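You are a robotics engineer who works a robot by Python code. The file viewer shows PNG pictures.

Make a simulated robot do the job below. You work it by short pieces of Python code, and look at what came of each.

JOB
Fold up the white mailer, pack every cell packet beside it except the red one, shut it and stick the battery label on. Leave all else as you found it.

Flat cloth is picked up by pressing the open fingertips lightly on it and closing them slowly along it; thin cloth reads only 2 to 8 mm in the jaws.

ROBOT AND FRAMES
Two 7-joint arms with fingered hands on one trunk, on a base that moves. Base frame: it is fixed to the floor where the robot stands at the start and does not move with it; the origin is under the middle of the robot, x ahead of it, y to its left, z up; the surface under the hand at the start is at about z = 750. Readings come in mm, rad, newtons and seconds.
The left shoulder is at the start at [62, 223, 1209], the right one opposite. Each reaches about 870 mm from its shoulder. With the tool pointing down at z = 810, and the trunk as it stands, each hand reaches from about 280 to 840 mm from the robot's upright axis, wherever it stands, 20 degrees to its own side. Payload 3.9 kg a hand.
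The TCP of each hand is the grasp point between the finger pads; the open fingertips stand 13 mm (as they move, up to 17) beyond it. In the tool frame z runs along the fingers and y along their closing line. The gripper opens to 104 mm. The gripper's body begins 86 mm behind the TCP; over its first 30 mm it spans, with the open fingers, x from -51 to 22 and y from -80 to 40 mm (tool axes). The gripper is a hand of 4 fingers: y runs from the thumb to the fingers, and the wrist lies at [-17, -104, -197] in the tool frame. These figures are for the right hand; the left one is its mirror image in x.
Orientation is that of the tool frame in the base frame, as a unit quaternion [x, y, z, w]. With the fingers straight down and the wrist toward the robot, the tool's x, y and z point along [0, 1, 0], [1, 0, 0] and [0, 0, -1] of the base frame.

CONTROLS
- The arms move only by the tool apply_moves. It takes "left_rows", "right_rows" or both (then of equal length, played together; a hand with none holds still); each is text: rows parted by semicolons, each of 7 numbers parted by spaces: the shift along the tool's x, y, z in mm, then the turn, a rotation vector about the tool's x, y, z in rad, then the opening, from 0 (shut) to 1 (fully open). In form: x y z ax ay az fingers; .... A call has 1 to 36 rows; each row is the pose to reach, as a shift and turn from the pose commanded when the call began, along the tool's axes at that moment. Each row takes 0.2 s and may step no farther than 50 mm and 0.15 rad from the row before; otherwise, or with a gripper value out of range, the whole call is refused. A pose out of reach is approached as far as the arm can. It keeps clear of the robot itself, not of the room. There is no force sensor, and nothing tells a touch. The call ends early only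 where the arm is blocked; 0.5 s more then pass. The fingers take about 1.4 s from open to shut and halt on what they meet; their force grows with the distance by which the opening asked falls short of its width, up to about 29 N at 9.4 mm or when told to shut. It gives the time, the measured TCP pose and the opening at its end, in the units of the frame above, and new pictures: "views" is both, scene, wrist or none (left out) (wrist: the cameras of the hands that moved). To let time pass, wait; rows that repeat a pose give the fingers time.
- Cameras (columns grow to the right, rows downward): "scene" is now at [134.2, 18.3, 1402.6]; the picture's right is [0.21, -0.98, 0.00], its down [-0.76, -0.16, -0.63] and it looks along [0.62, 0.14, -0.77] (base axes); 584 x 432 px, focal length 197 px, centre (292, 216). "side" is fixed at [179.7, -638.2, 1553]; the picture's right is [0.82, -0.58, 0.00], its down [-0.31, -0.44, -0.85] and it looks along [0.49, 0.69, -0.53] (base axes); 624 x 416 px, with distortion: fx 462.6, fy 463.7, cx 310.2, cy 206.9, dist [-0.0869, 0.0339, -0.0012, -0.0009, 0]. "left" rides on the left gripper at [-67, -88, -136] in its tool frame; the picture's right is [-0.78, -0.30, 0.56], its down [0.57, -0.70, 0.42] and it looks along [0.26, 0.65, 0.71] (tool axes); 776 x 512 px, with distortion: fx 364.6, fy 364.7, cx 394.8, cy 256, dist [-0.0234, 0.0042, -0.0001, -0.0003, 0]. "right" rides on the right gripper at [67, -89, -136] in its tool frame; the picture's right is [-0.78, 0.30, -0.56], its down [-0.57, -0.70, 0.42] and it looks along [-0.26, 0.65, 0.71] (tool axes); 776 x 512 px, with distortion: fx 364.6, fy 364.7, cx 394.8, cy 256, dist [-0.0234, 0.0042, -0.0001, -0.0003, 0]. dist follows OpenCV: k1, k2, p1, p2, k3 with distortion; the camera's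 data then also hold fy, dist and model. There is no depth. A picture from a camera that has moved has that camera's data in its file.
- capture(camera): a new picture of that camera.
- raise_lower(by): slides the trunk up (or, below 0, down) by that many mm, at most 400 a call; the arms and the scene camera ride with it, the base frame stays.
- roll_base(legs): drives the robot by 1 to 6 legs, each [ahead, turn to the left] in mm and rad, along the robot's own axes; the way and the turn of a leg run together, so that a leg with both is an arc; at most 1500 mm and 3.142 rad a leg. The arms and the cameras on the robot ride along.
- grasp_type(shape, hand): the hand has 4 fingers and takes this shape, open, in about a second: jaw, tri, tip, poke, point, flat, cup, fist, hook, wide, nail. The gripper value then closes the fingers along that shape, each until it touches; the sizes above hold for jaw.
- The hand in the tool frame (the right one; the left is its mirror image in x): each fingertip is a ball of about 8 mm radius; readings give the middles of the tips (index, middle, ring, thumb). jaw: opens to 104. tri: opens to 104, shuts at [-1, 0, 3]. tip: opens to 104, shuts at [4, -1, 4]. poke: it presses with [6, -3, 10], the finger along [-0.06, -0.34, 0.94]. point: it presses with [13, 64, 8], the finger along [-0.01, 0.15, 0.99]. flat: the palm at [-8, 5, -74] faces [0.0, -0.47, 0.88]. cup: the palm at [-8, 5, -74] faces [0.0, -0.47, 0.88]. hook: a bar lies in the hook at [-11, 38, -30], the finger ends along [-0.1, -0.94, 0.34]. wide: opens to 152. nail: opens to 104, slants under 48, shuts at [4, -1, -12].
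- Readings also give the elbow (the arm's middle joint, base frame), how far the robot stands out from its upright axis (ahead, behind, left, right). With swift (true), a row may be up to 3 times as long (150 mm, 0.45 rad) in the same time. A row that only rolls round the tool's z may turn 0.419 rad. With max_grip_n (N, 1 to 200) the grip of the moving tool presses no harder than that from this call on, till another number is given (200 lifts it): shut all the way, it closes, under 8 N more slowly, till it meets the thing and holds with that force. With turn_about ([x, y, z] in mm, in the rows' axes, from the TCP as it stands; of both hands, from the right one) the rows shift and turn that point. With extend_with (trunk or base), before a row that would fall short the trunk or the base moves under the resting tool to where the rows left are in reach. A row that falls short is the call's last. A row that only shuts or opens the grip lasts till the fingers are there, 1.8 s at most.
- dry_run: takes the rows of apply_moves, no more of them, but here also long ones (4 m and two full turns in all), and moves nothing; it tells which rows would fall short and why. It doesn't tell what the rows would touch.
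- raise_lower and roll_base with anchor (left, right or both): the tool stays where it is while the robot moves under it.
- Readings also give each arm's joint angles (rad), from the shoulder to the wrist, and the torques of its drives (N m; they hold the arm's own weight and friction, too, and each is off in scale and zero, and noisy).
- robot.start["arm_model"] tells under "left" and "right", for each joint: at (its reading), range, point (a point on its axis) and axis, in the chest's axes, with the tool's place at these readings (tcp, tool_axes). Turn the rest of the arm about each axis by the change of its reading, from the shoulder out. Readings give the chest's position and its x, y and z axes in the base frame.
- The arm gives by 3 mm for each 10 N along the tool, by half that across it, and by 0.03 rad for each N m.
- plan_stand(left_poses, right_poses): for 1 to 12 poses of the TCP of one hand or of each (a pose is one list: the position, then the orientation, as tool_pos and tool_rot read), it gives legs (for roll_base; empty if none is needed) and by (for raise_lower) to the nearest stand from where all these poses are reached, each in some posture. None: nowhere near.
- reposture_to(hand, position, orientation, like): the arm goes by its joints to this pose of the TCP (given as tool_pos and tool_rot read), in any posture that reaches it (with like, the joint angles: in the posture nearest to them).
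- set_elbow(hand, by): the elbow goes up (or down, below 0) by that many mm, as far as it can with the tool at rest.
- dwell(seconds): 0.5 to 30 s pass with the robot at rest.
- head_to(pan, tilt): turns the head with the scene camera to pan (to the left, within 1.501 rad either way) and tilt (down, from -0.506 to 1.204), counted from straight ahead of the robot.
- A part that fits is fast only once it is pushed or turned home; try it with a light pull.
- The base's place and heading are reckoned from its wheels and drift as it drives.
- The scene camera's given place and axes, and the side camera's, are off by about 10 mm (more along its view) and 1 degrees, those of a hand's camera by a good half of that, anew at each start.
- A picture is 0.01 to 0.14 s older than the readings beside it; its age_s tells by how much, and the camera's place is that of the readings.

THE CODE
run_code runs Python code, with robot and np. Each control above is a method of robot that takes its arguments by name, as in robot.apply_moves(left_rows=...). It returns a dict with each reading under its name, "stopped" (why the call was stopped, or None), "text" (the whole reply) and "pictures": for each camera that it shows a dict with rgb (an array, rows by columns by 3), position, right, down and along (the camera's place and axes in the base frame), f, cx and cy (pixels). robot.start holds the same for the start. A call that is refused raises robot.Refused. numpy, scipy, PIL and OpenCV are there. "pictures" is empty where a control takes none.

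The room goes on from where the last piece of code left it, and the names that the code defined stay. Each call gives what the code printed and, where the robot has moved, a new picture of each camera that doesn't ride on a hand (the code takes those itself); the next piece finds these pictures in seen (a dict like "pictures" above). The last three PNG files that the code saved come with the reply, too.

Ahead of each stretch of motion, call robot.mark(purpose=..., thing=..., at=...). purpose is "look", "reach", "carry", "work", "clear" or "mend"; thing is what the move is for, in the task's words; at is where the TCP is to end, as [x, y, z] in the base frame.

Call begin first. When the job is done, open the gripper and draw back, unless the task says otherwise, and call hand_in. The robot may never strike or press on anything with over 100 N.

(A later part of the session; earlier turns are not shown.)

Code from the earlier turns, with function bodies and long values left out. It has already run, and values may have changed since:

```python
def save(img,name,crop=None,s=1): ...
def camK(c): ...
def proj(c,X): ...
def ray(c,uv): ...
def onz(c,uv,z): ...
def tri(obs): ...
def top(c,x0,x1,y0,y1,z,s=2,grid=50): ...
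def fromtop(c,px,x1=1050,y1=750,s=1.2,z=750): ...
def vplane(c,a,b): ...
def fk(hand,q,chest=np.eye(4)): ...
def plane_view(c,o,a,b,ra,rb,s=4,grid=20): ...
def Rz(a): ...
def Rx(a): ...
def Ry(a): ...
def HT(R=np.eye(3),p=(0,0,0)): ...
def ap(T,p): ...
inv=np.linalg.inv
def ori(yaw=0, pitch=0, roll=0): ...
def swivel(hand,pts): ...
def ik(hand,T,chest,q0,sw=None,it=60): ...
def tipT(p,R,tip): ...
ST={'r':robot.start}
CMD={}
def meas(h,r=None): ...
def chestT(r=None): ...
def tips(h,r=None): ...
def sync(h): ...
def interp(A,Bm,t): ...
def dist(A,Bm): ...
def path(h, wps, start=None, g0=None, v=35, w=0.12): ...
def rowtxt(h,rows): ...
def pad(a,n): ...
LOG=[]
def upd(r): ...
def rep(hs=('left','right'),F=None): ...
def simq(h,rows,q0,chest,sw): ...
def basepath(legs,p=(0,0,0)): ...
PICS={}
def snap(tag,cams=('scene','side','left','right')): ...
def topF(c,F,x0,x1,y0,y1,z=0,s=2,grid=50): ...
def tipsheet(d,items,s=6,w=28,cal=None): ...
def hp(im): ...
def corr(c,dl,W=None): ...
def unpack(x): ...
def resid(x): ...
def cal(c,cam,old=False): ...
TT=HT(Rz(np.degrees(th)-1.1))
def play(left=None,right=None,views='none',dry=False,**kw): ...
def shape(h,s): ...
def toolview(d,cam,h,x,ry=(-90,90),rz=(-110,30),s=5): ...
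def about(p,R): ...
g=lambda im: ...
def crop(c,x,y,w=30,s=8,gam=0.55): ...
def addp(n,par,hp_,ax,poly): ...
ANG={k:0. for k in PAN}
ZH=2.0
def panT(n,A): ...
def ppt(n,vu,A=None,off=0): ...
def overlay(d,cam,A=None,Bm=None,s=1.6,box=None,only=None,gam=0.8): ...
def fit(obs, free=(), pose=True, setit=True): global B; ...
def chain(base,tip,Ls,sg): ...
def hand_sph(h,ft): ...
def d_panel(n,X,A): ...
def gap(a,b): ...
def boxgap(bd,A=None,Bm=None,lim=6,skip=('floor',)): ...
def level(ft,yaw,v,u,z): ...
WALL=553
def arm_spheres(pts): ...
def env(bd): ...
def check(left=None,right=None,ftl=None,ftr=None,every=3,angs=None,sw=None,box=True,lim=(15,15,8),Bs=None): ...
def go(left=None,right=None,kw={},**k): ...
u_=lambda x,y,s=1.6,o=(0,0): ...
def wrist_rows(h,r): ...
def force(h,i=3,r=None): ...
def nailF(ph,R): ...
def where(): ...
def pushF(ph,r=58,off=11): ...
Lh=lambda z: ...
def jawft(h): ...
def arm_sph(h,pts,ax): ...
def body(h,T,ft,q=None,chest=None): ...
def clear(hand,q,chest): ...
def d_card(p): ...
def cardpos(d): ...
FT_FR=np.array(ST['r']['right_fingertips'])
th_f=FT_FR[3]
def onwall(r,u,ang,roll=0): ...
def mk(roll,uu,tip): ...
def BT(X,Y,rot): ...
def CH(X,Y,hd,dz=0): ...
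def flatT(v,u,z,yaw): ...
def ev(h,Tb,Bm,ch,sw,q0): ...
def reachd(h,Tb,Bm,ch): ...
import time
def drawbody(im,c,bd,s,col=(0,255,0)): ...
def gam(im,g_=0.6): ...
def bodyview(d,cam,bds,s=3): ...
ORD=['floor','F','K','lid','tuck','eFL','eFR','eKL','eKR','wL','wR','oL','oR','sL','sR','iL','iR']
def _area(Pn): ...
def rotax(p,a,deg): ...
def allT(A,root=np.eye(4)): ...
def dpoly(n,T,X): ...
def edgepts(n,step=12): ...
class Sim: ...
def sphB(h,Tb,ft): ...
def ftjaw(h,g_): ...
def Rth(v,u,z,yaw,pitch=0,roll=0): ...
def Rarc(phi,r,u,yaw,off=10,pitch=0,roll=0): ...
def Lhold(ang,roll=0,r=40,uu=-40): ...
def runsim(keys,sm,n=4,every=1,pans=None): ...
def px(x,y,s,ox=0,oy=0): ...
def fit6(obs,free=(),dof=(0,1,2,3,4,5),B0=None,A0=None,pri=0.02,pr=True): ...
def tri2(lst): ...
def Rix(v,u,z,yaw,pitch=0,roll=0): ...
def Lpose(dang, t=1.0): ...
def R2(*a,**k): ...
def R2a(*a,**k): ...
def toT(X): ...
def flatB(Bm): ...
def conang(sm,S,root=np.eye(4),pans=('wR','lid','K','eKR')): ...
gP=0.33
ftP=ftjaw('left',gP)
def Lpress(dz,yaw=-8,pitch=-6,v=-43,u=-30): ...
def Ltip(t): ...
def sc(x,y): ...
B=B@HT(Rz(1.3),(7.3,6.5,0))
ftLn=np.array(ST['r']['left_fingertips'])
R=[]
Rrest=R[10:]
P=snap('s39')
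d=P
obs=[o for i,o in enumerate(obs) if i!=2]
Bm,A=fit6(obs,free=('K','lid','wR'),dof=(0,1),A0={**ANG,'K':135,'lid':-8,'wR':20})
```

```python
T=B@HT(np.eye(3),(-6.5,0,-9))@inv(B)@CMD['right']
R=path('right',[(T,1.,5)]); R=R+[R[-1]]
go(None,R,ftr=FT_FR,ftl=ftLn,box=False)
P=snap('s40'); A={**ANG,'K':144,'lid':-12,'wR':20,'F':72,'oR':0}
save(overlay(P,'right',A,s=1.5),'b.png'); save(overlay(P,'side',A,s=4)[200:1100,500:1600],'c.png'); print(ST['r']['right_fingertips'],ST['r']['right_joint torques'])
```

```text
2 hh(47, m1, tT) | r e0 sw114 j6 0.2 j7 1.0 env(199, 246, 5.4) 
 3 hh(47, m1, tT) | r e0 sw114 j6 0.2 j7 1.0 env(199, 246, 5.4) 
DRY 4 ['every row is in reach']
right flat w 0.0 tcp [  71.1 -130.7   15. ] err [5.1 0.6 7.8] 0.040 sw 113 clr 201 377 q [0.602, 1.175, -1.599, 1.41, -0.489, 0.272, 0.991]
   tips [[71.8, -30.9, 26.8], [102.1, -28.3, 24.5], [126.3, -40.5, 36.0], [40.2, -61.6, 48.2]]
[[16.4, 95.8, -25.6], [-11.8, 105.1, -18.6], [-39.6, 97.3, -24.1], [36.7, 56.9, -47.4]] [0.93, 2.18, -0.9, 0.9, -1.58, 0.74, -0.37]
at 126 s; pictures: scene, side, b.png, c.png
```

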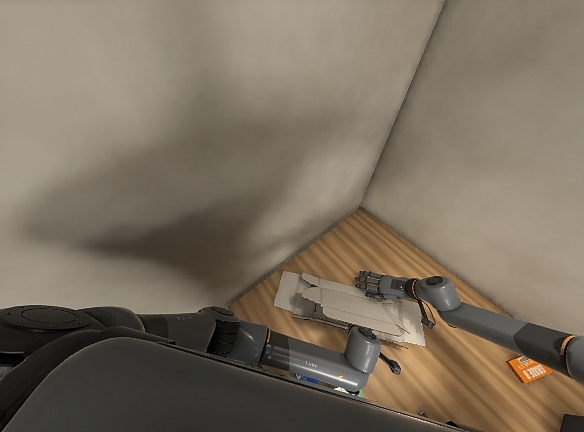

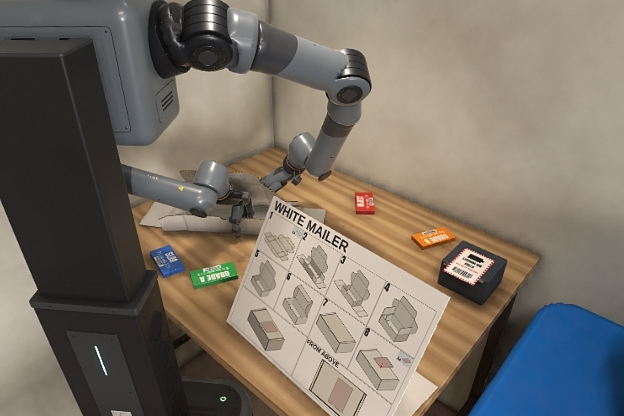

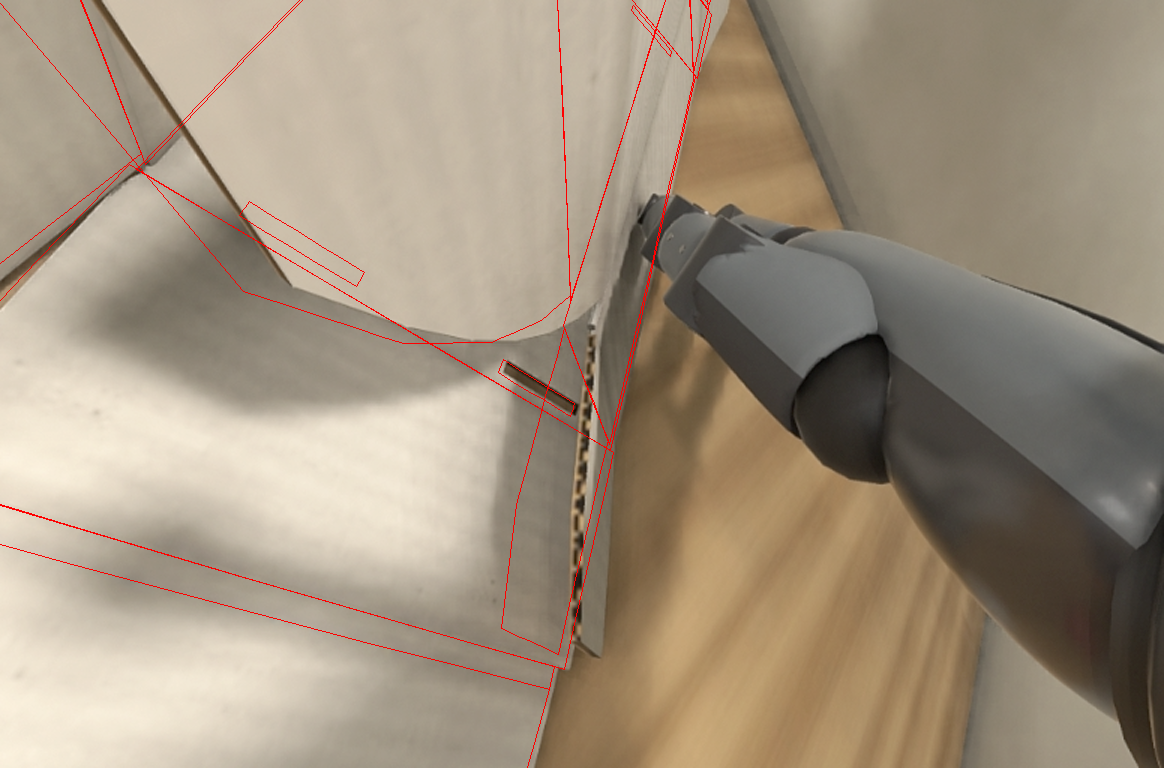

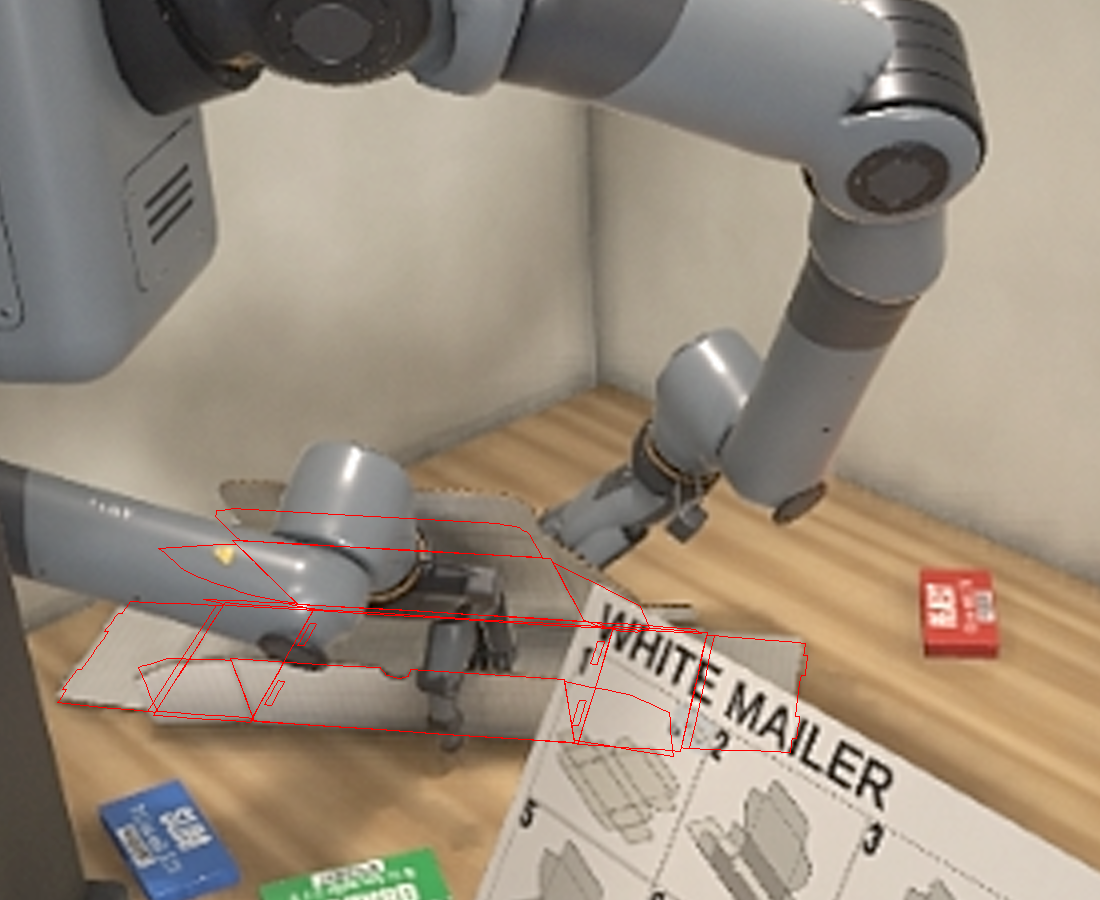

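```python
r=upd(robot.dwell(seconds=4)); rep(); print(r['right_joint torques'])
P=snap('s41')
print(np.abs(P['right']['rgb'].astype(float)-PICS['s40']['right']['rgb']).mean())
print(ST['r']['text'][:1200])
```

```text
left jaw w 35.4 tcp [-77.5 -42.5  16. ] err [-0.2 -1.6  7.1] 0.016 sw 22 clr 154 92 q [0.328, -0.033, -1.569, 1.269, -0.251, -1.189, 1.562]
   tips [[-54.7, -56.9, 10.6], [-50.6, -37.3, 9.4], [-47.5, -16.2, 12.4], [-104.0, -37.7, 15.7]]
right flat w 0.0 tcp [  66.7 -131.1   13.7] err [0.6 0.2 6.5] 0.025 sw 113 clr 200 375 q [0.606, 1.171, -1.607, 1.414, -0.499, 0.257, 0.993]
   tips [[66.7, -31.1, 24.2], [97.0, -28.4, 22.0], [121.1, -40.3, 33.8], [41.6, -60.1, 46.9]]
[5.69, 4.19, 0.51, 0.42, -0.94, 0.15, -0.19]
8.819607764175258
clock: 130.2
left_tool_pos: [631.1, 307.1, 817.0]
left_tool_rot: [0.453, 0.89, -0.051, 0.001]
left_gripper_width: 35.4
left_shape: jaw
left_fingertips: [[-9.3, 25.6, 3.6], [10.8, 25.7, 3.8], [31.9, 24.2, -0.1], [-0.6, -26.8, 2.8]]
left_joint angles: [0.328, -0.033, -1.569, 1.269, -0.251, -1.189, 1.562]
left_joint torques: [3.14, -3.68, 1.49, 1.6, 0.97, 0.41, 0.06]
left_elbow: [260.2, 448.5, 1106.5]
right_tool_pos: [793.6, 354.2, 814.7]
right_tool_rot: [-0.308, 0.944, -0.024, 0.114]
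right_gripper_width: 0.0
right_shape: flat
right_fingertips: [[16.4, 95.8, -25.6], [-11.8, 105.1, -18.6], [-39.6, 97.3, -24.1], [30.6, 59.8, -47.5]]
right_joint angles: [0.606, 1.171, -1.607, 1.414, -0.499, 0.257, 0.993]
right_joint torques: [5.69, 4.19, 0.51, 0.42, -0.94, 0.15, -0.19]
right_elbow: [774.7, 54.0, 1278.0]
trunk travel left (down, up): [-833.0, 107.0]
robot x, y, heading: [289.1, 209.8, 0.852]
stands out: [507.0, 236.0, 286.0, 534.0]
chest position: [287.1, 210.0, 1380.4]
chest axes: [[0.6561, 0.7547, 0.0016], [-0.7547, 0.6561, -0.0012], [-0.002, -0.0005, 1.0]]
head pan, tilt: [0.215, 0.883]
at 130 s; pictures: scene, side
```

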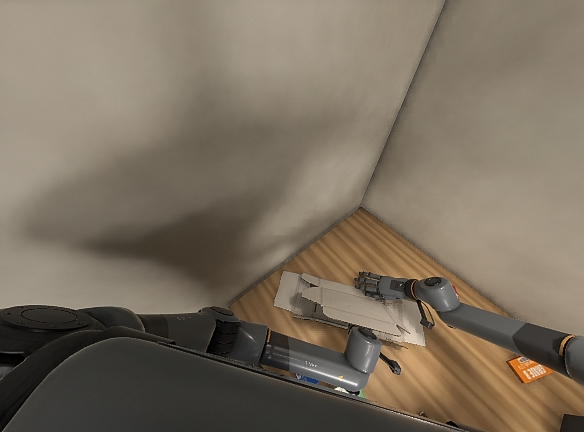

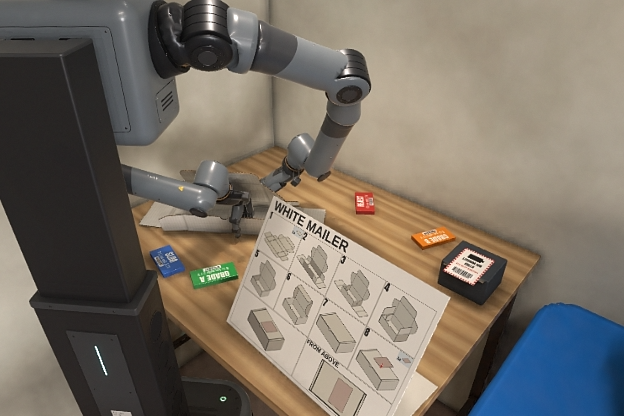

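```python
ks=[Rarc(128,60,-64,80,pitch=-4,roll=-8),Rarc(105,62,-75,80,roll=-4),Rarc(80,64,-95,78,pitch=4,roll=-4),Rarc(58,62,-125,74,pitch=10,roll=-6),Rarc(44,58,-165,70,pitch=14,roll=-8)]
R=path('right',[(B@k,1.,18) for k in ks]); print(len(R), ap(ks[-1],FT_FR))
robot.mark(purpose='clear',thing='back wall of the white mailer: let it spring back, then go to its right ear',at=R[-1][0][:3,3].tolist())
go(None,R,ftr=FT_FR,ftl=ftLn,box=False)
P=snap('s42'); A={**ANG,'K':55,'lid':-8,'wR':20,'F':72,'oR':0}
save(overlay(P,'left',A,s=1.5),'a.png'); save(overlay(P,'right',A,s=1.5),'b.png'); save(overlay(P,'side',A,s=4)[200:1100,500:1600],'c.png')
```

```text
12 [[ 163.6 -133.    26.2]
 [ 194.7 -132.6   27.7]
 [ 217.  -150.2   34.9]
 [ 124.2 -165.    35.1]]
 2 hh(78, m0, tT) | r e0 sw112 j6 0.5 j7 1.0 env(205, 194, 28.3) 
 5 hh(123, i0, tT) | r e0 sw108 j6 0.7 j7 0.9 env(181, 136, 34.8) 
 8 hh(151, i1, tT) | r e0 sw96 j6 1.0 j7 0.7 env(143, 105, 28.2) 
BAD 11 hh(163, arm, arm) | r e59 sw136 j6 1.2 j7 0.4 env(150, 87, 18.2) 
NOT RUN
at 130 s; pictures: a.png, b.png, c.png
```

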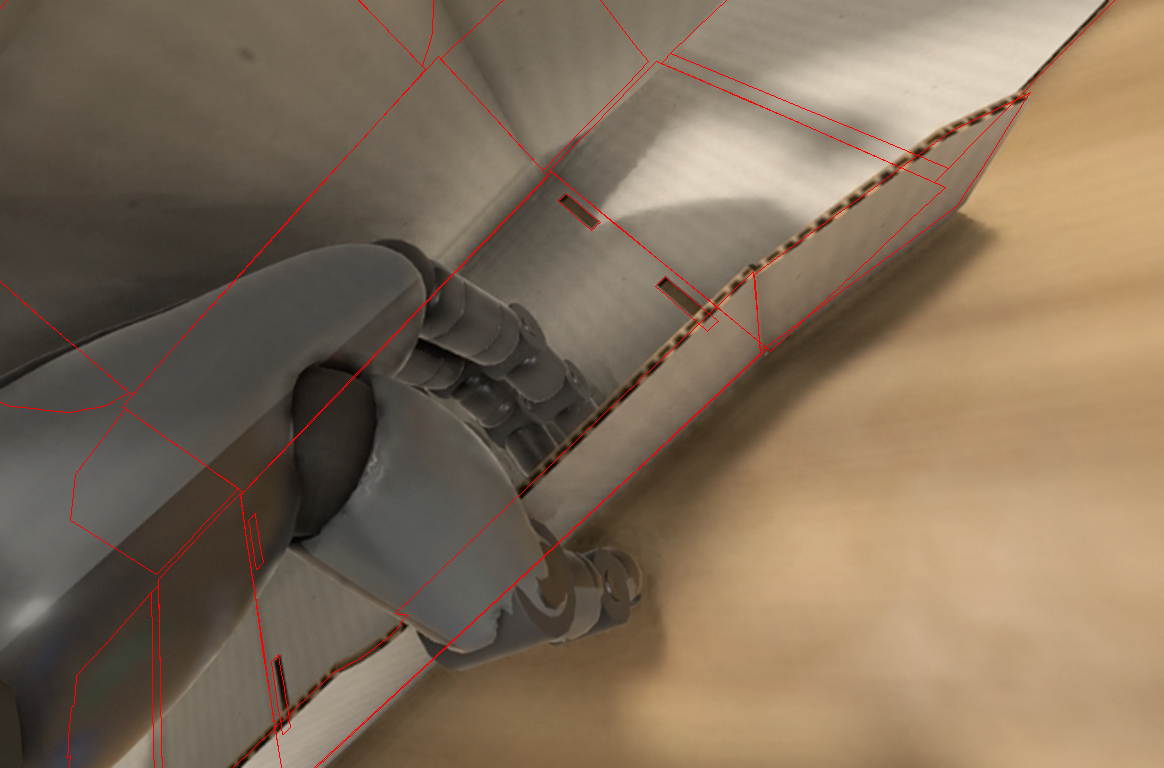

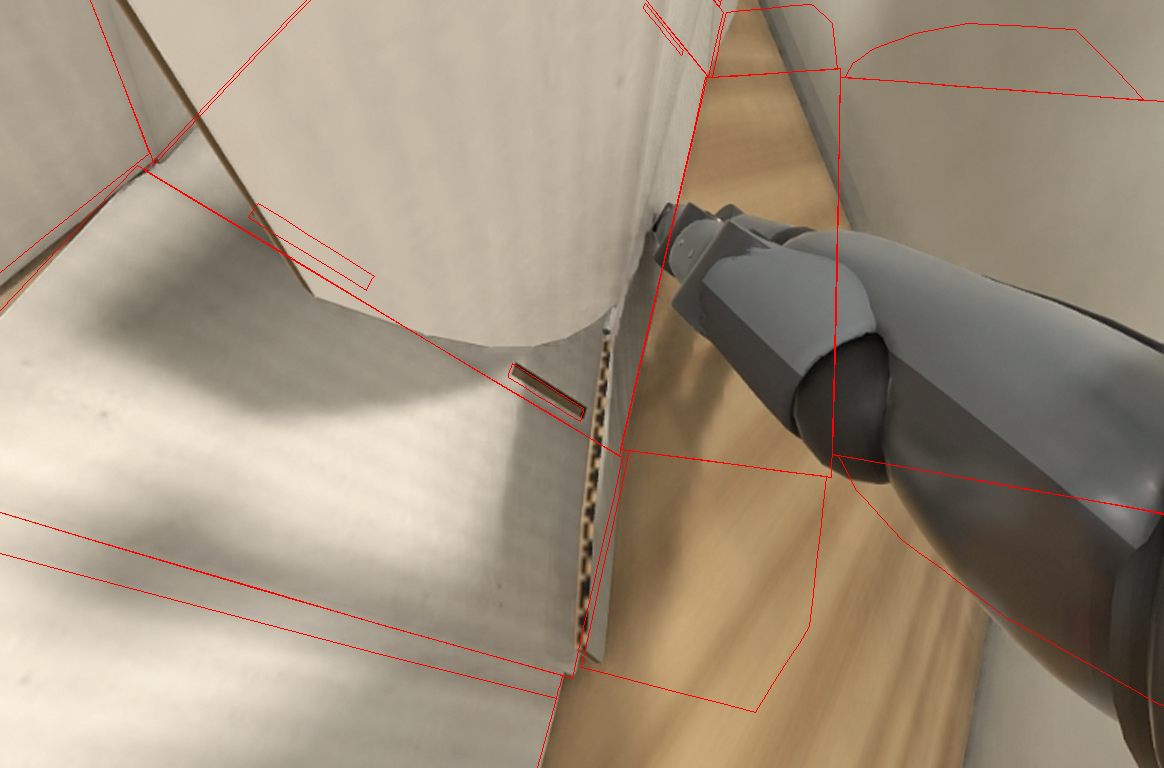

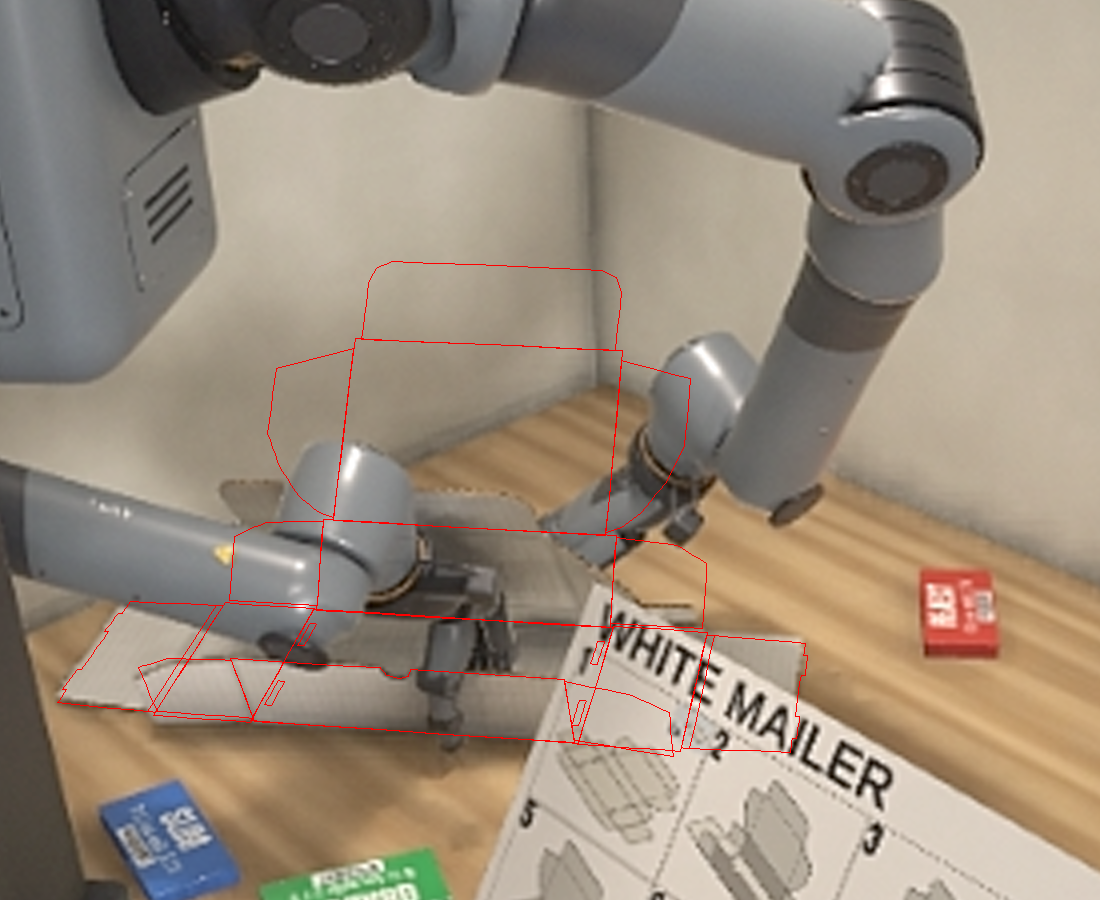

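```python
T=B@about((-52,-37,10),Ry(-7.5))@inv(B)@CMD['left']
print(ap(inv(B)@T,ftP), ap(inv(B)@CMD['left'],ftP))
L=path('left',[(T,gP)],w=0.05); L=L+[L[-1]]
robot.mark(purpose='work',thing='back wall of the white mailer: make room for the lid to finish the crease',at=T[:3,3].tolist())
go(L,None,ftr=FT_FR,ftl=ftLn,box=False); rep(('right',))
P=snap('s43'); A={**ANG,'K':144,'lid':-10,'wR':20,'F':72,'oR':0}
save(overlay(P,'right',A,s=1.5),'b.png'); save(overlay(P,'side',A,s=4)[200:1100,500:1600],'c.png'); print(ST['r']['right_fingertips'],ST['r']['right_joint torques'])
```

```text
[[ -54.3  -54.5    2.7]
 [ -50.   -35.3    1.9]
 [ -46.   -15.     5.3]
 [-102.2  -35.9    2.6]] [[ -55.2  -54.5    3.1]
 [ -51.1  -35.3    1.7]
 [ -46.6  -15.     4.6]
 [-102.8  -35.9    9.2]]
 2 hh(51, m1, tT) | l e0 sw23 j6 -1.2 j7 1.7 env(131, 95, -6.3) 
 3 hh(51, m1, tT) | l e0 sw23 j6 -1.2 j7 1.7 env(131, 95, -6.3) 
DRY 4 ['every row is in reach']
left jaw w 35.0 tcp [-78.9 -43.4  13. ] err [-2.  -2.5  7.4] 0.017 sw 27 clr 150 88 q [0.377, -0.037, -1.689, 1.225, -0.347, -1.215, 1.724]
   tips [[-55.6, -57.7, 10.6], [-53.4, -37.3, 9.8], [-48.9, -16.9, 13.4], [-105.2, -38.8, 9.2]]
right flat w 0.0 tcp [  66.9 -131.2   13.6] err [0.8 0.1 6.4] 0.024 sw 114 clr 200 376 q [0.609, 1.173, -1.611, 1.415, -0.499, 0.253, 0.998]
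   tips [[67.1, -31.2, 23.9], [97.4, -28.5, 21.7], [121.5, -40.4, 33.6], [40.4, -60.3, 45.3]]
[[16.4, 95.8, -25.6], [-11.8, 105.1, -18.6], [-39.6, 97.3, -24.1], [32.3, 59.4, -46.5]] [4.95, 4.49, 0.07, 0.04, -1.0, 0.3, -0.28]
at 131 s; pictures: scene, side, b.png, c.png
```

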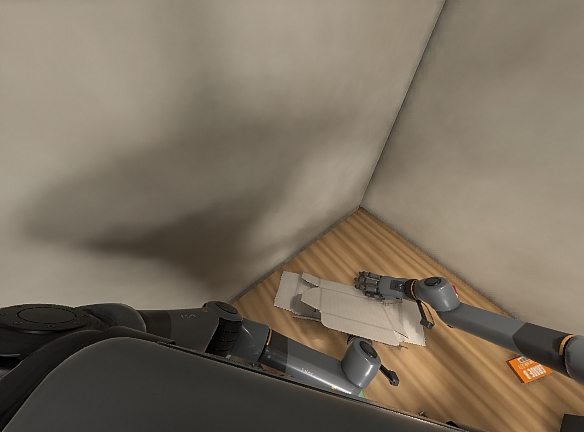

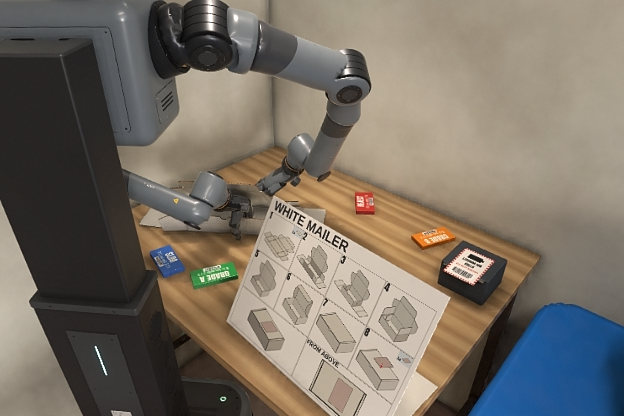

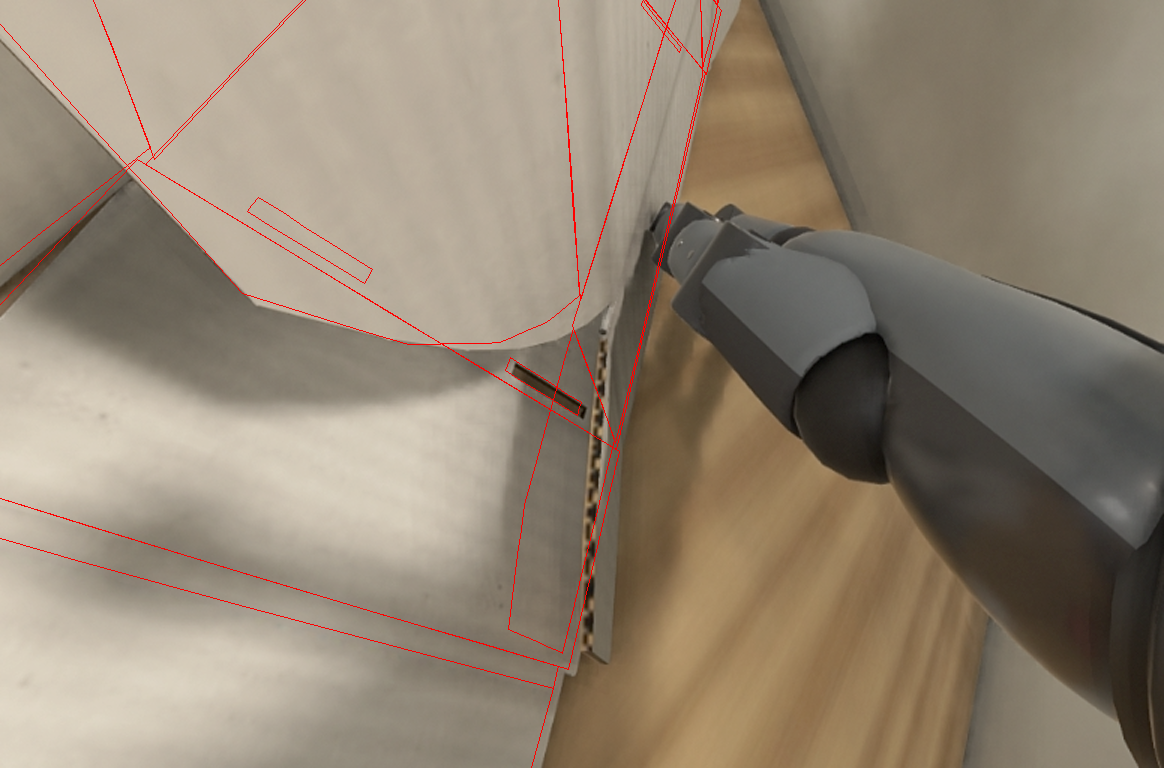

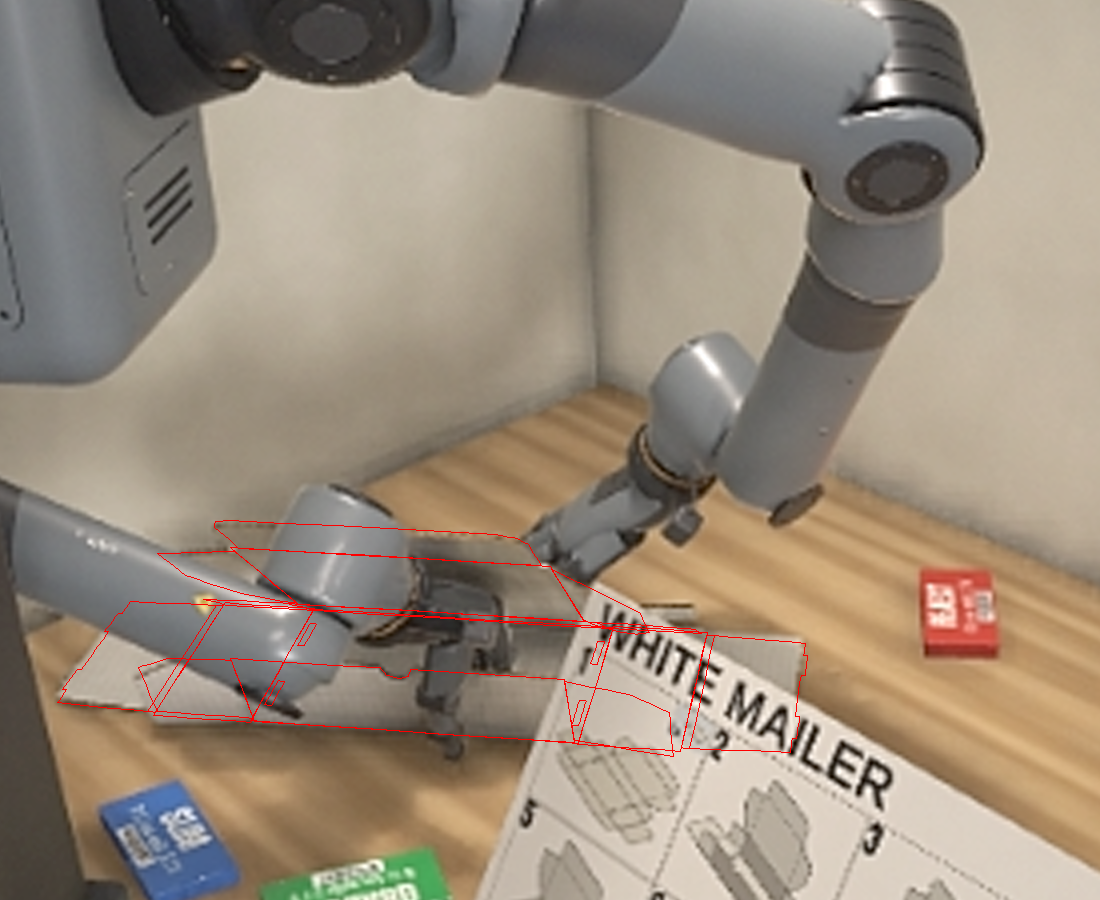

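```python
ks=[Rarc(126,60,-64,80,pitch=-4,roll=-8),Rarc(103,62,-72,78,roll=-5),Rarc(78,64,-85,72,pitch=2,roll=-6),Rarc(58,64,-105,64,pitch=5,roll=-8),Rarc(44,64,-125,58,pitch=7,roll=-10)]
R=path('right',[(B@k,1.,19) for k in ks]); print(len(R), ap(ks[-1],FT_FR))
robot.mark(purpose='clear',thing='back wall of the white mailer: let it spring back',at=R[-1][0][:3,3].tolist())
ok=go(None,R,ftr=FT_FR,ftl=ftLn,box=False)
P=snap('s44'); A={**ANG,'K':55,'lid':-8,'wR':20,'F':72,'oR':0}
save(overlay(P,'left',A,s=1.5),'a.png'); save(overlay(P,'right',A,s=1.5),'b.png'); save(overlay(P,'side',A,s=4)[200:1100,500:1600],'c.png')
```

```text
10 [[ 173.7 -104.1   26.2]
 [ 204.2 -110.6   27.3]
 [ 222.2 -131.8   36.6]
 [ 128.5 -125.    39.3]]
 2 hh(84, m1, tT) | r e0 sw112 j6 0.5 j7 1.0 env(205, 197, 29.4) 
 5 hh(126, m1, tT) | r e0 sw108 j6 0.6 j7 0.9 env(187, 162, 34.2) 
 8 hh(156, palm, cam) | r e0 sw102 j6 0.5 j7 0.8 env(152, 153, 22.8) 
 9 hh(159, palm, cam) | r e0 sw100 j6 0.5 j7 0.8 env(141, 152, 18.2) 
DRY 10 ['every row is in reach']
right flat w 0.0 tcp [ 144.  -194.2   -5. ] err [-0.8 -0.3  0.5] 0.002 sw 100 clr 142 416 q [0.415, 0.963, -1.281, 0.965, -0.119, 0.506, 0.756]
   tips [[173.5, -104.2, 28.7], [203.3, -110.9, 27.8], [221.4, -132.1, 37.0], [128.0, -125.4, 40.9]]
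at 135 s; pictures: scene, side, a.png, b.png, c.png
```

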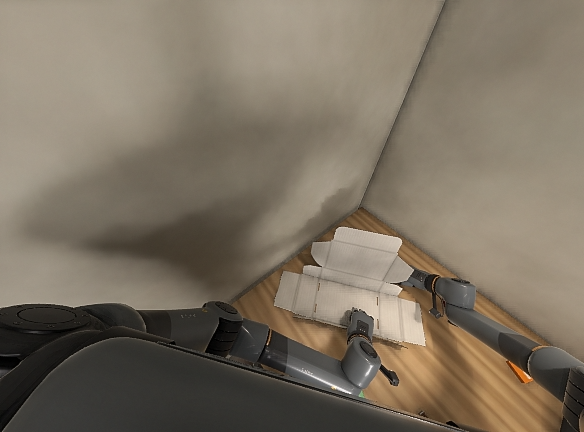

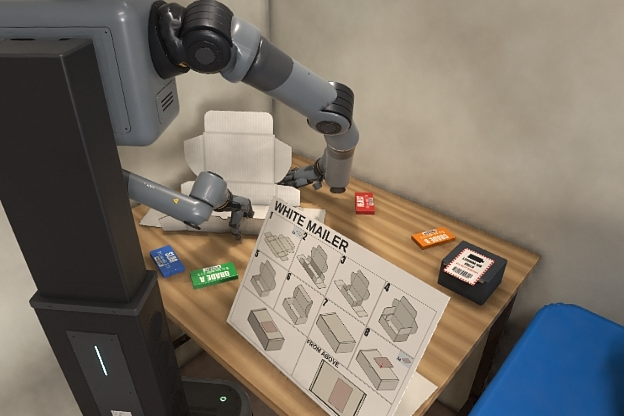

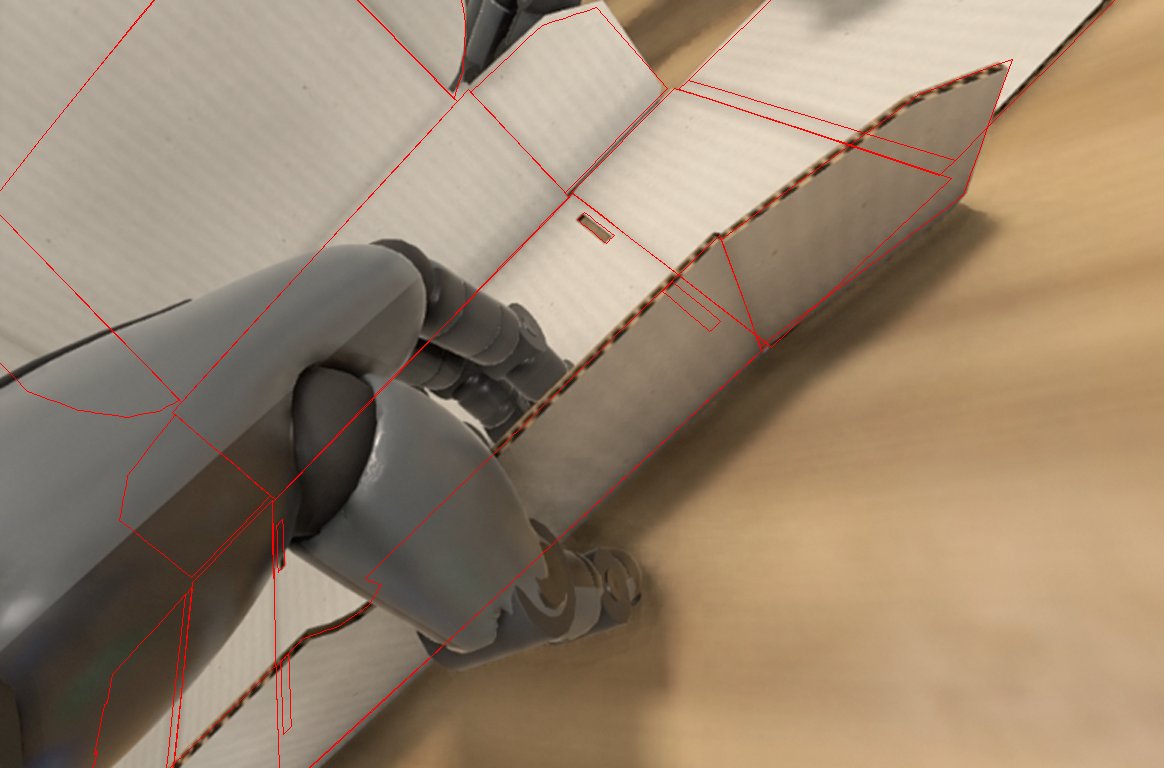

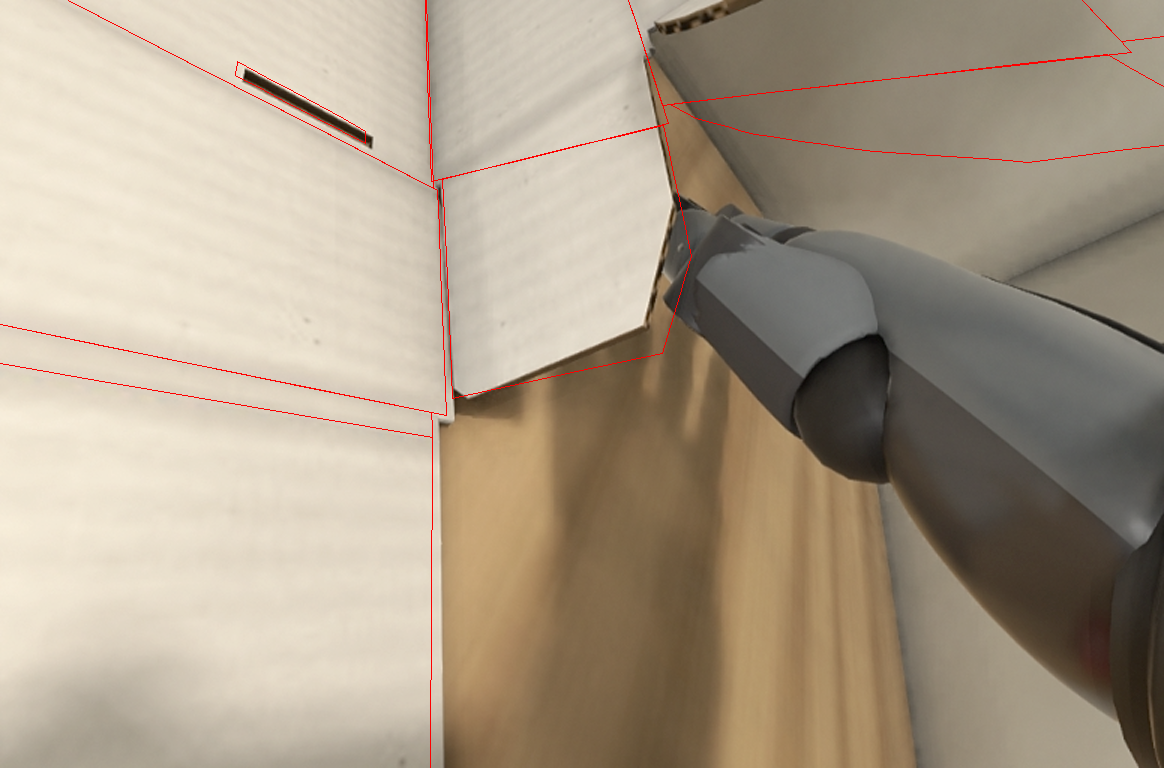

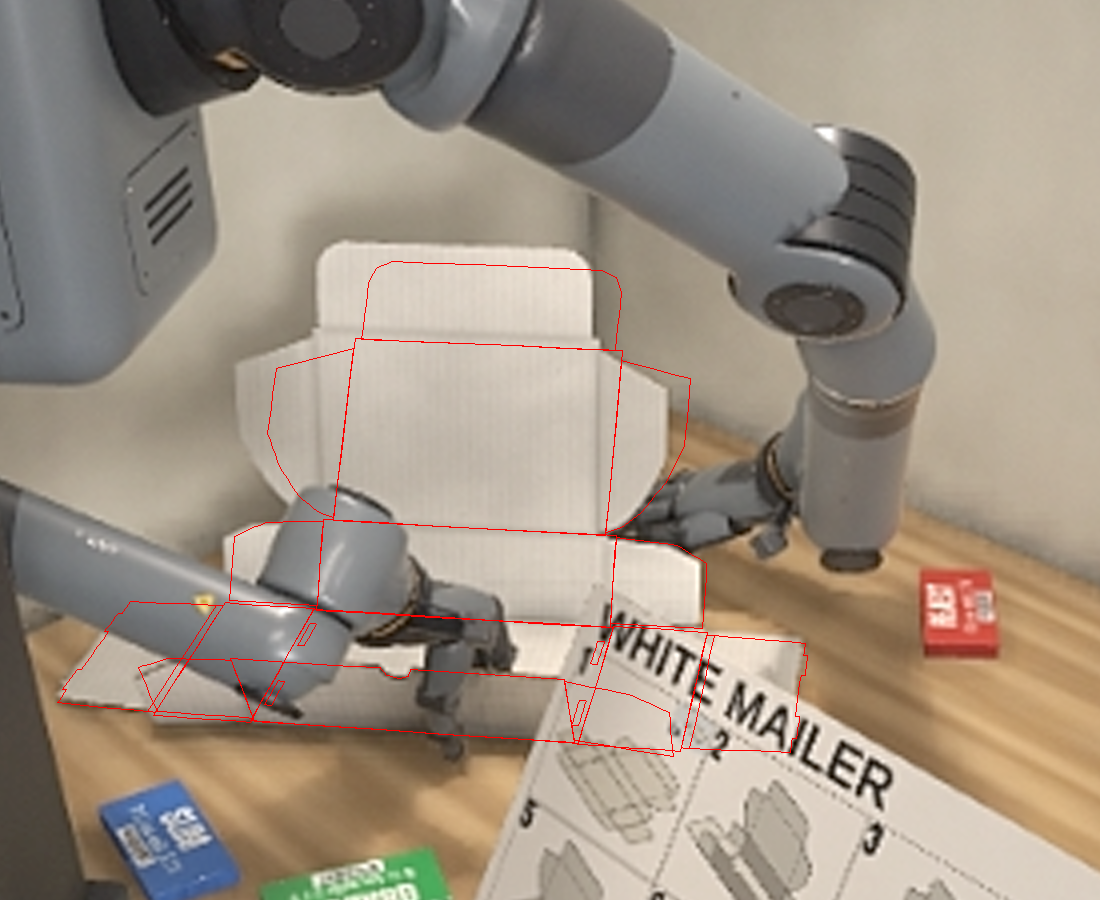

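```python
d=P
def sd(x,y): return px(x,y,4,500,200)
obs=[(d,'right','eKR',(129,-186.5),px(647,325,1.5)),(d,'right','K',(144.5,-115.5),px(646,56,1.5)),(d,'right','lid',(148,-107.5),px(652,30,1.5)),(d,'right','floor',(24,-112),px(246,74,1.5)),(d,'right','floor',(55,-112),px(371,142,1.5)),(d,'right','oR',(77,-190),px(454,418,1.5)),
(d,'left','eKR',(129,-186.5),px(601,1,1.5)),(d,'left','lid',(148,-107.5),px(451,92,1.5)),(d,'left','F',(-146.5,-115.5),px(717,236,1.5)),(d,'left','floor',(55,-112),px(580,215,1.5)),(d,'left','floor',(24,-112),px(610,240,1.5)),(d,'left','eFR',(-129,-186.5),px(1006,66,1.5)),
(d,'side','wR',(267,-169),sd(668,389)),(d,'side','wL',(267,169),sd(236,364)),(d,'side','lid',(294,107.5),sd(313,328)),(d,'side','lid',(294,-107.5),sd(600,339)),(d,'side','tuck',(360,85),sd(340,241)),(d,'side','tuck',(360,-85),sd(570,249)),(d,'side','eFL',(-129,186.5),sd(135,680))]
Bm,A=fit6(obs,free=('F','K','lid','tuck','wR','wL','eKR','eFR','eFL'),dof=(0,1,5),A0={**ANG,'K':62,'lid':-3,'wR':20})
B=Bm.copy(); ANG.update(A); where(); print({k:round(float(v)) for k,v in ANG.items()})
save(overlay(P,'scene',s=5)[900:1900,1200:2500],'a.png')
```

```text
pose [ 2.3  0.3  0.   0.   0.  -0.2] {'F': 71.2, 'K': 75.0, 'lid': 2.5, 'tuck': 2.6, 'wR': 28.7, 'wL': 6.3, 'eKR': -1.5, 'eFR': -7.2, 'eFL': -9.5} res [ 2.7 -1.9  1.   0.2  1.  -0.9 -0.8 -0.1 -0.  -0.3 -1.7 -0.5 -0.7 -4.1 -1.8 -2.7 -0.9  1.1 -0.4 -0.1 -1.4 -0.9  1.  -1.6  0.1  0.2 -0.3 -0.4  0.5  0.   0.3  0.5 -0.1 -0.2 -0.   0.  -0.2 -0.1]
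T pos [717.4 260.4 801. ] rot 36.3
{'floor': 0, 'F': 71, 'K': 75, 'lid': 3, 'tuck': 3, 'eFL': -10, 'eKL': 0, 'wL': 6, 'oL': 0, 'sL': 0, 'iL': 0, 'eFR': -7, 'eKR': -2, 'wR': 29, 'oR': 0, 'sR': 0, 'iR': 0}
at 135 s; pictures: a.png
```

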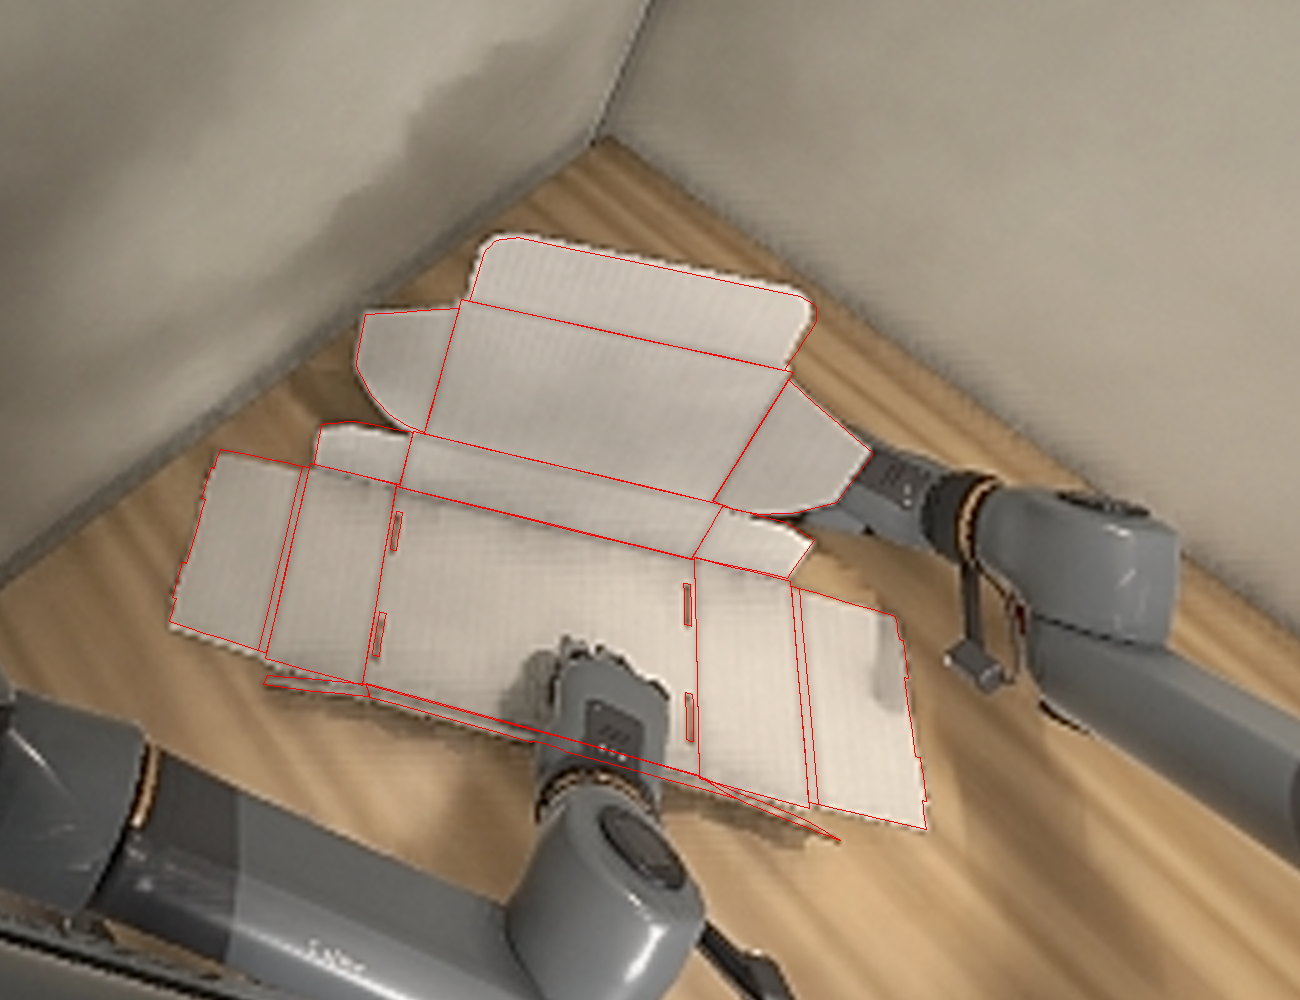

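```python
from scipy.spatial.transform import Rotation as Rot
TIPI={0:9,1:19,2:29,3:39}
def earpt(n,th,L=48,r=42,off=9.6,A=None):
    A=dict(ANG if A is None else A); A[n]=th; T=allT(A)[n]
    v=(75.5+r)*(1 if n[1]=='K' else -1); u=(115.5+L)*(1 if n[2]=='L' else -1)
    return ap(T,np.array([[v,u,ZH-off]]))[0],A
def search(h,ft,tip,pts,As,other,grid,pans=None,mg=2,hh=15,reach=575,start=None,card=115,wall=70,verbose=True):
    S0=sphB(h,np.eye(4),ft); keep=np.ones(len(S0),bool); keep[TIPI[tip]-2:TIPI[tip]+1]=False; S0k=S0[keep]
    Rs=np.array([ori(*g_) for g_ in grid]); X0=np.einsum('gij,sj->gsi',Rs,S0k[:,:3]-ft[tip]); rad=S0k[:,3]
    sh=ap(inv(B)@chestT(),np.array([[66,190 if h=='left' else -190,0.]]))[0]; costs=[]; marg=[]
    for p,A in zip(pts,As):
        X=X0+p; Xf=X.reshape(-1,3); Ts=allT(A); m=(X[...,2]-rad).min(1)
        for n in (pans or ORD): m=np.minimum(m,(dpoly(n,Ts[n],Xf)[0].reshape(X.shape[:2])-rad-1.25).min(1))
        o=other[::2]; gh=(np.linalg.norm(X[:,::2,None]-o[None,None,:,:3],axis=3)-rad[None,::2,None]-o[None,None,:,3]).min((1,2))
        w=X[:,-1]; wT=ap(inv(TT)@B,w); okk=(gh>hh)&(np.linalg.norm(w-sh,axis=1)<reach)&(d_card(wT)>card)&(WALL-wT[:,1]>wall)&(w[:,2]>95)
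        c=np.where(okk,np.maximum(0,mg+6-m)**2*0.4+np.where(m<mg,50+10*(mg-m),0),1e5); costs.append(c); marg.append(m)
    Q=Rot.from_matrix(Rs).as_quat(); D=np.degrees(2*np.arccos(np.clip(np.abs(Q@Q.T),0,1))); D=D+D*D/40
    acc=costs[0]+(0 if start is None else 0.7*np.degrees((Rot.from_matrix(Rs)*Rot.from_matrix(start).inv()).magnitude())); bk=[]
    for c in costs[1:]:
        M=acc[:,None]+D; bk.append(M.argmin(0)); acc=M.min(0)+c
    i=int(acc.argmin()); tot=acc[i]; idx=[i]
    for b in bk[::-1]: i=int(b[i]); idx.append(i)
    idx=idx[::-1]
    if verbose: print('tip',tip,'cost %.0f'%tot,[(grid[i],round(float(m[i]))) for i,m in zip(idx,marg)])
    return [grid[i] for i in idx],tot
qL=np.array(ST['r']['left_joint angles']); ftLn=np.array(ST['r']['left_fingertips'])
oL_=body('left',meas('left'),ftLn,qL,chestT())[0].copy(); oL_[:,:3]=ap(inv(B),oL_[:,:3])
grid=[(y,p,r) for y in range(-10,131,10) for p in range(-20,51,10) for r in range(-40,51,10)]
t=time.time(); ths=[0,30,60,90,112,130]
Rnow=(inv(B)@CMD['right'])[:3,:3]
for name,ft,tps in [('flat',FT_FR,(0,1,3)),('jaw0',ftjaw('right',0),(0,3)),('jaw1',ftjaw('right',1),(0,3))]:
    print(name)
    for tip in tps:
        pa=[earpt('eKR',th) for th in ths]
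        search('right',ft,tip,[p for p,_ in pa],[a for _,a in pa],oL_,grid,pans=['K','lid','wR','eKR','eFR','F'],start=Rnow)
print(time.time()-t)
```

```text
flat
tip 0 cost 347 [((30, -20, 20), -6), ((20, -20, 30), 1), ((20, -20, 30), 6), ((10, -20, 30), 8), ((10, -20, 30), 9), ((10, -20, 30), 5)]
tip 1 cost 407 [((70, -20, 10), -5), ((60, -20, 20), 1), ((50, -20, 10), 3), ((70, -10, 10), 3), ((60, -10, 10), 8), ((60, -10, 10), 3)]
tip 3 cost 171 [((90, -20, -20), 4), ((70, -20, -20), 8), ((50, -20, -20), 12), ((30, -20, -20), 10), ((10, -20, -20), 10), ((0, -20, -20), 4)]
jaw0
tip 0 cost 428 [((10, 0, 10), -4), ((40, 10, 20), 0), ((30, 20, 30), 4), ((30, 30, 30), 5), ((30, 30, 30), 5), ((30, 30, 30), 4)]
tip 3 cost 736 [((-10, 30, 30), 1), ((-10, 30, 30), -3), ((0, 0, 50), 3), ((-10, 20, 50), 2), ((-10, 30, 50), 0), ((-10, 30, 50), -4)]
jaw1
tip 0 cost 192 [((30, -20, 20), -1), ((20, -20, 30), 3), ((20, -20, 30), 6), ((20, -10, 30), 7), ((20, -10, 30), 8), ((20, -10, 30), 7)]
tip 3 cost 307 [((10, -10, 0), -2), ((0, -10, 20), 3), ((-10, 0, 30), 6), ((-10, 10, 40), 12), ((-10, 20, 50), 15), ((-10, 30, 50), 3)]
27.345160245895386
at 135 s; pictures: none, as the robot has not moved
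```

```python
FW0=np.array([[13,84,-14],[-11,86,-13],[-36,85,-16],[0,-84,-15.]])
Ta=tipT((118,-212,52),ori(30,-5,22),FW0[0]); print(ap(Ta,FW0), ap(Ta,FT_FR))
Tm=tipT((150,-185,50),ori(48,2,5),th_f)
R=path('right',[(B@Tm,1.,28),(B@Ta,1.,28)],w=0.14); print(len(R))
robot.mark(purpose='reach',thing='right ears of the white mailer',at=R[-1][0][:3,3].tolist())
print(boxgap(body('right',B@Ta,FW0),lim=25))
ok=go(None,R,ftr=FT_FR,ftl=ftLn,every=1)
```

```text
[[ 118.  -212.    52. ]
 [ 130.6 -229.9   41.9]
 [ 142.1 -251.4   35.4]
 [ -17.9 -311.1   61.6]] [[ 127.9 -205.6   61.7]
 [ 148.6 -222.1   45.3]
 [ 156.3 -250.1   40.5]
 [  89.3 -212.8   95. ]]
7
{}
 0 hh(176, palm, cam) | r e0 sw104 j6 0.6 j7 0.9 env(151, 133, 17.4) {}
 1 hh(194, i1, tT) | r e0 sw106 j6 0.7 j7 1.0 env(156, 114, 14.8) {}
 2 hh(212, i1, tT) | r e0 sw105 j6 0.8 j7 1.1 env(155, 94, 11.4) {}
 3 hh(204, i1, tT) | r e0 sw112 j6 0.7 j7 1.2 env(170, 103, 18.8) {}
 4 hh(198, i1, tT) | r e0 sw117 j6 0.7 j7 1.3 env(183, 113, 24.4) {}
 5 hh(194, i0, tT) | r e0 sw121 j6 0.7 j7 1.4 env(195, 123, 28.7) {}
 6 hh(191, i0, tT) | r e0 sw125 j6 0.7 j7 1.5 env(205, 132, 32.5) {}
DRY 7 ['every row is in reach']
right flat w 0.0 tcp [  47.6 -260.3   42.6] err [-1.6  2.4  1.6] 0.005 sw 124 clr 207 474 q [0.473, 1.267, -1.52, 1.119, -0.065, 0.684, 1.51]
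   tips [[127.6, -203.6, 64.7], [146.8, -219.4, 47.0], [154.6, -247.4, 42.4], [88.1, -210.6, 97.2]]
at 137 s; pictures: scene, side
```

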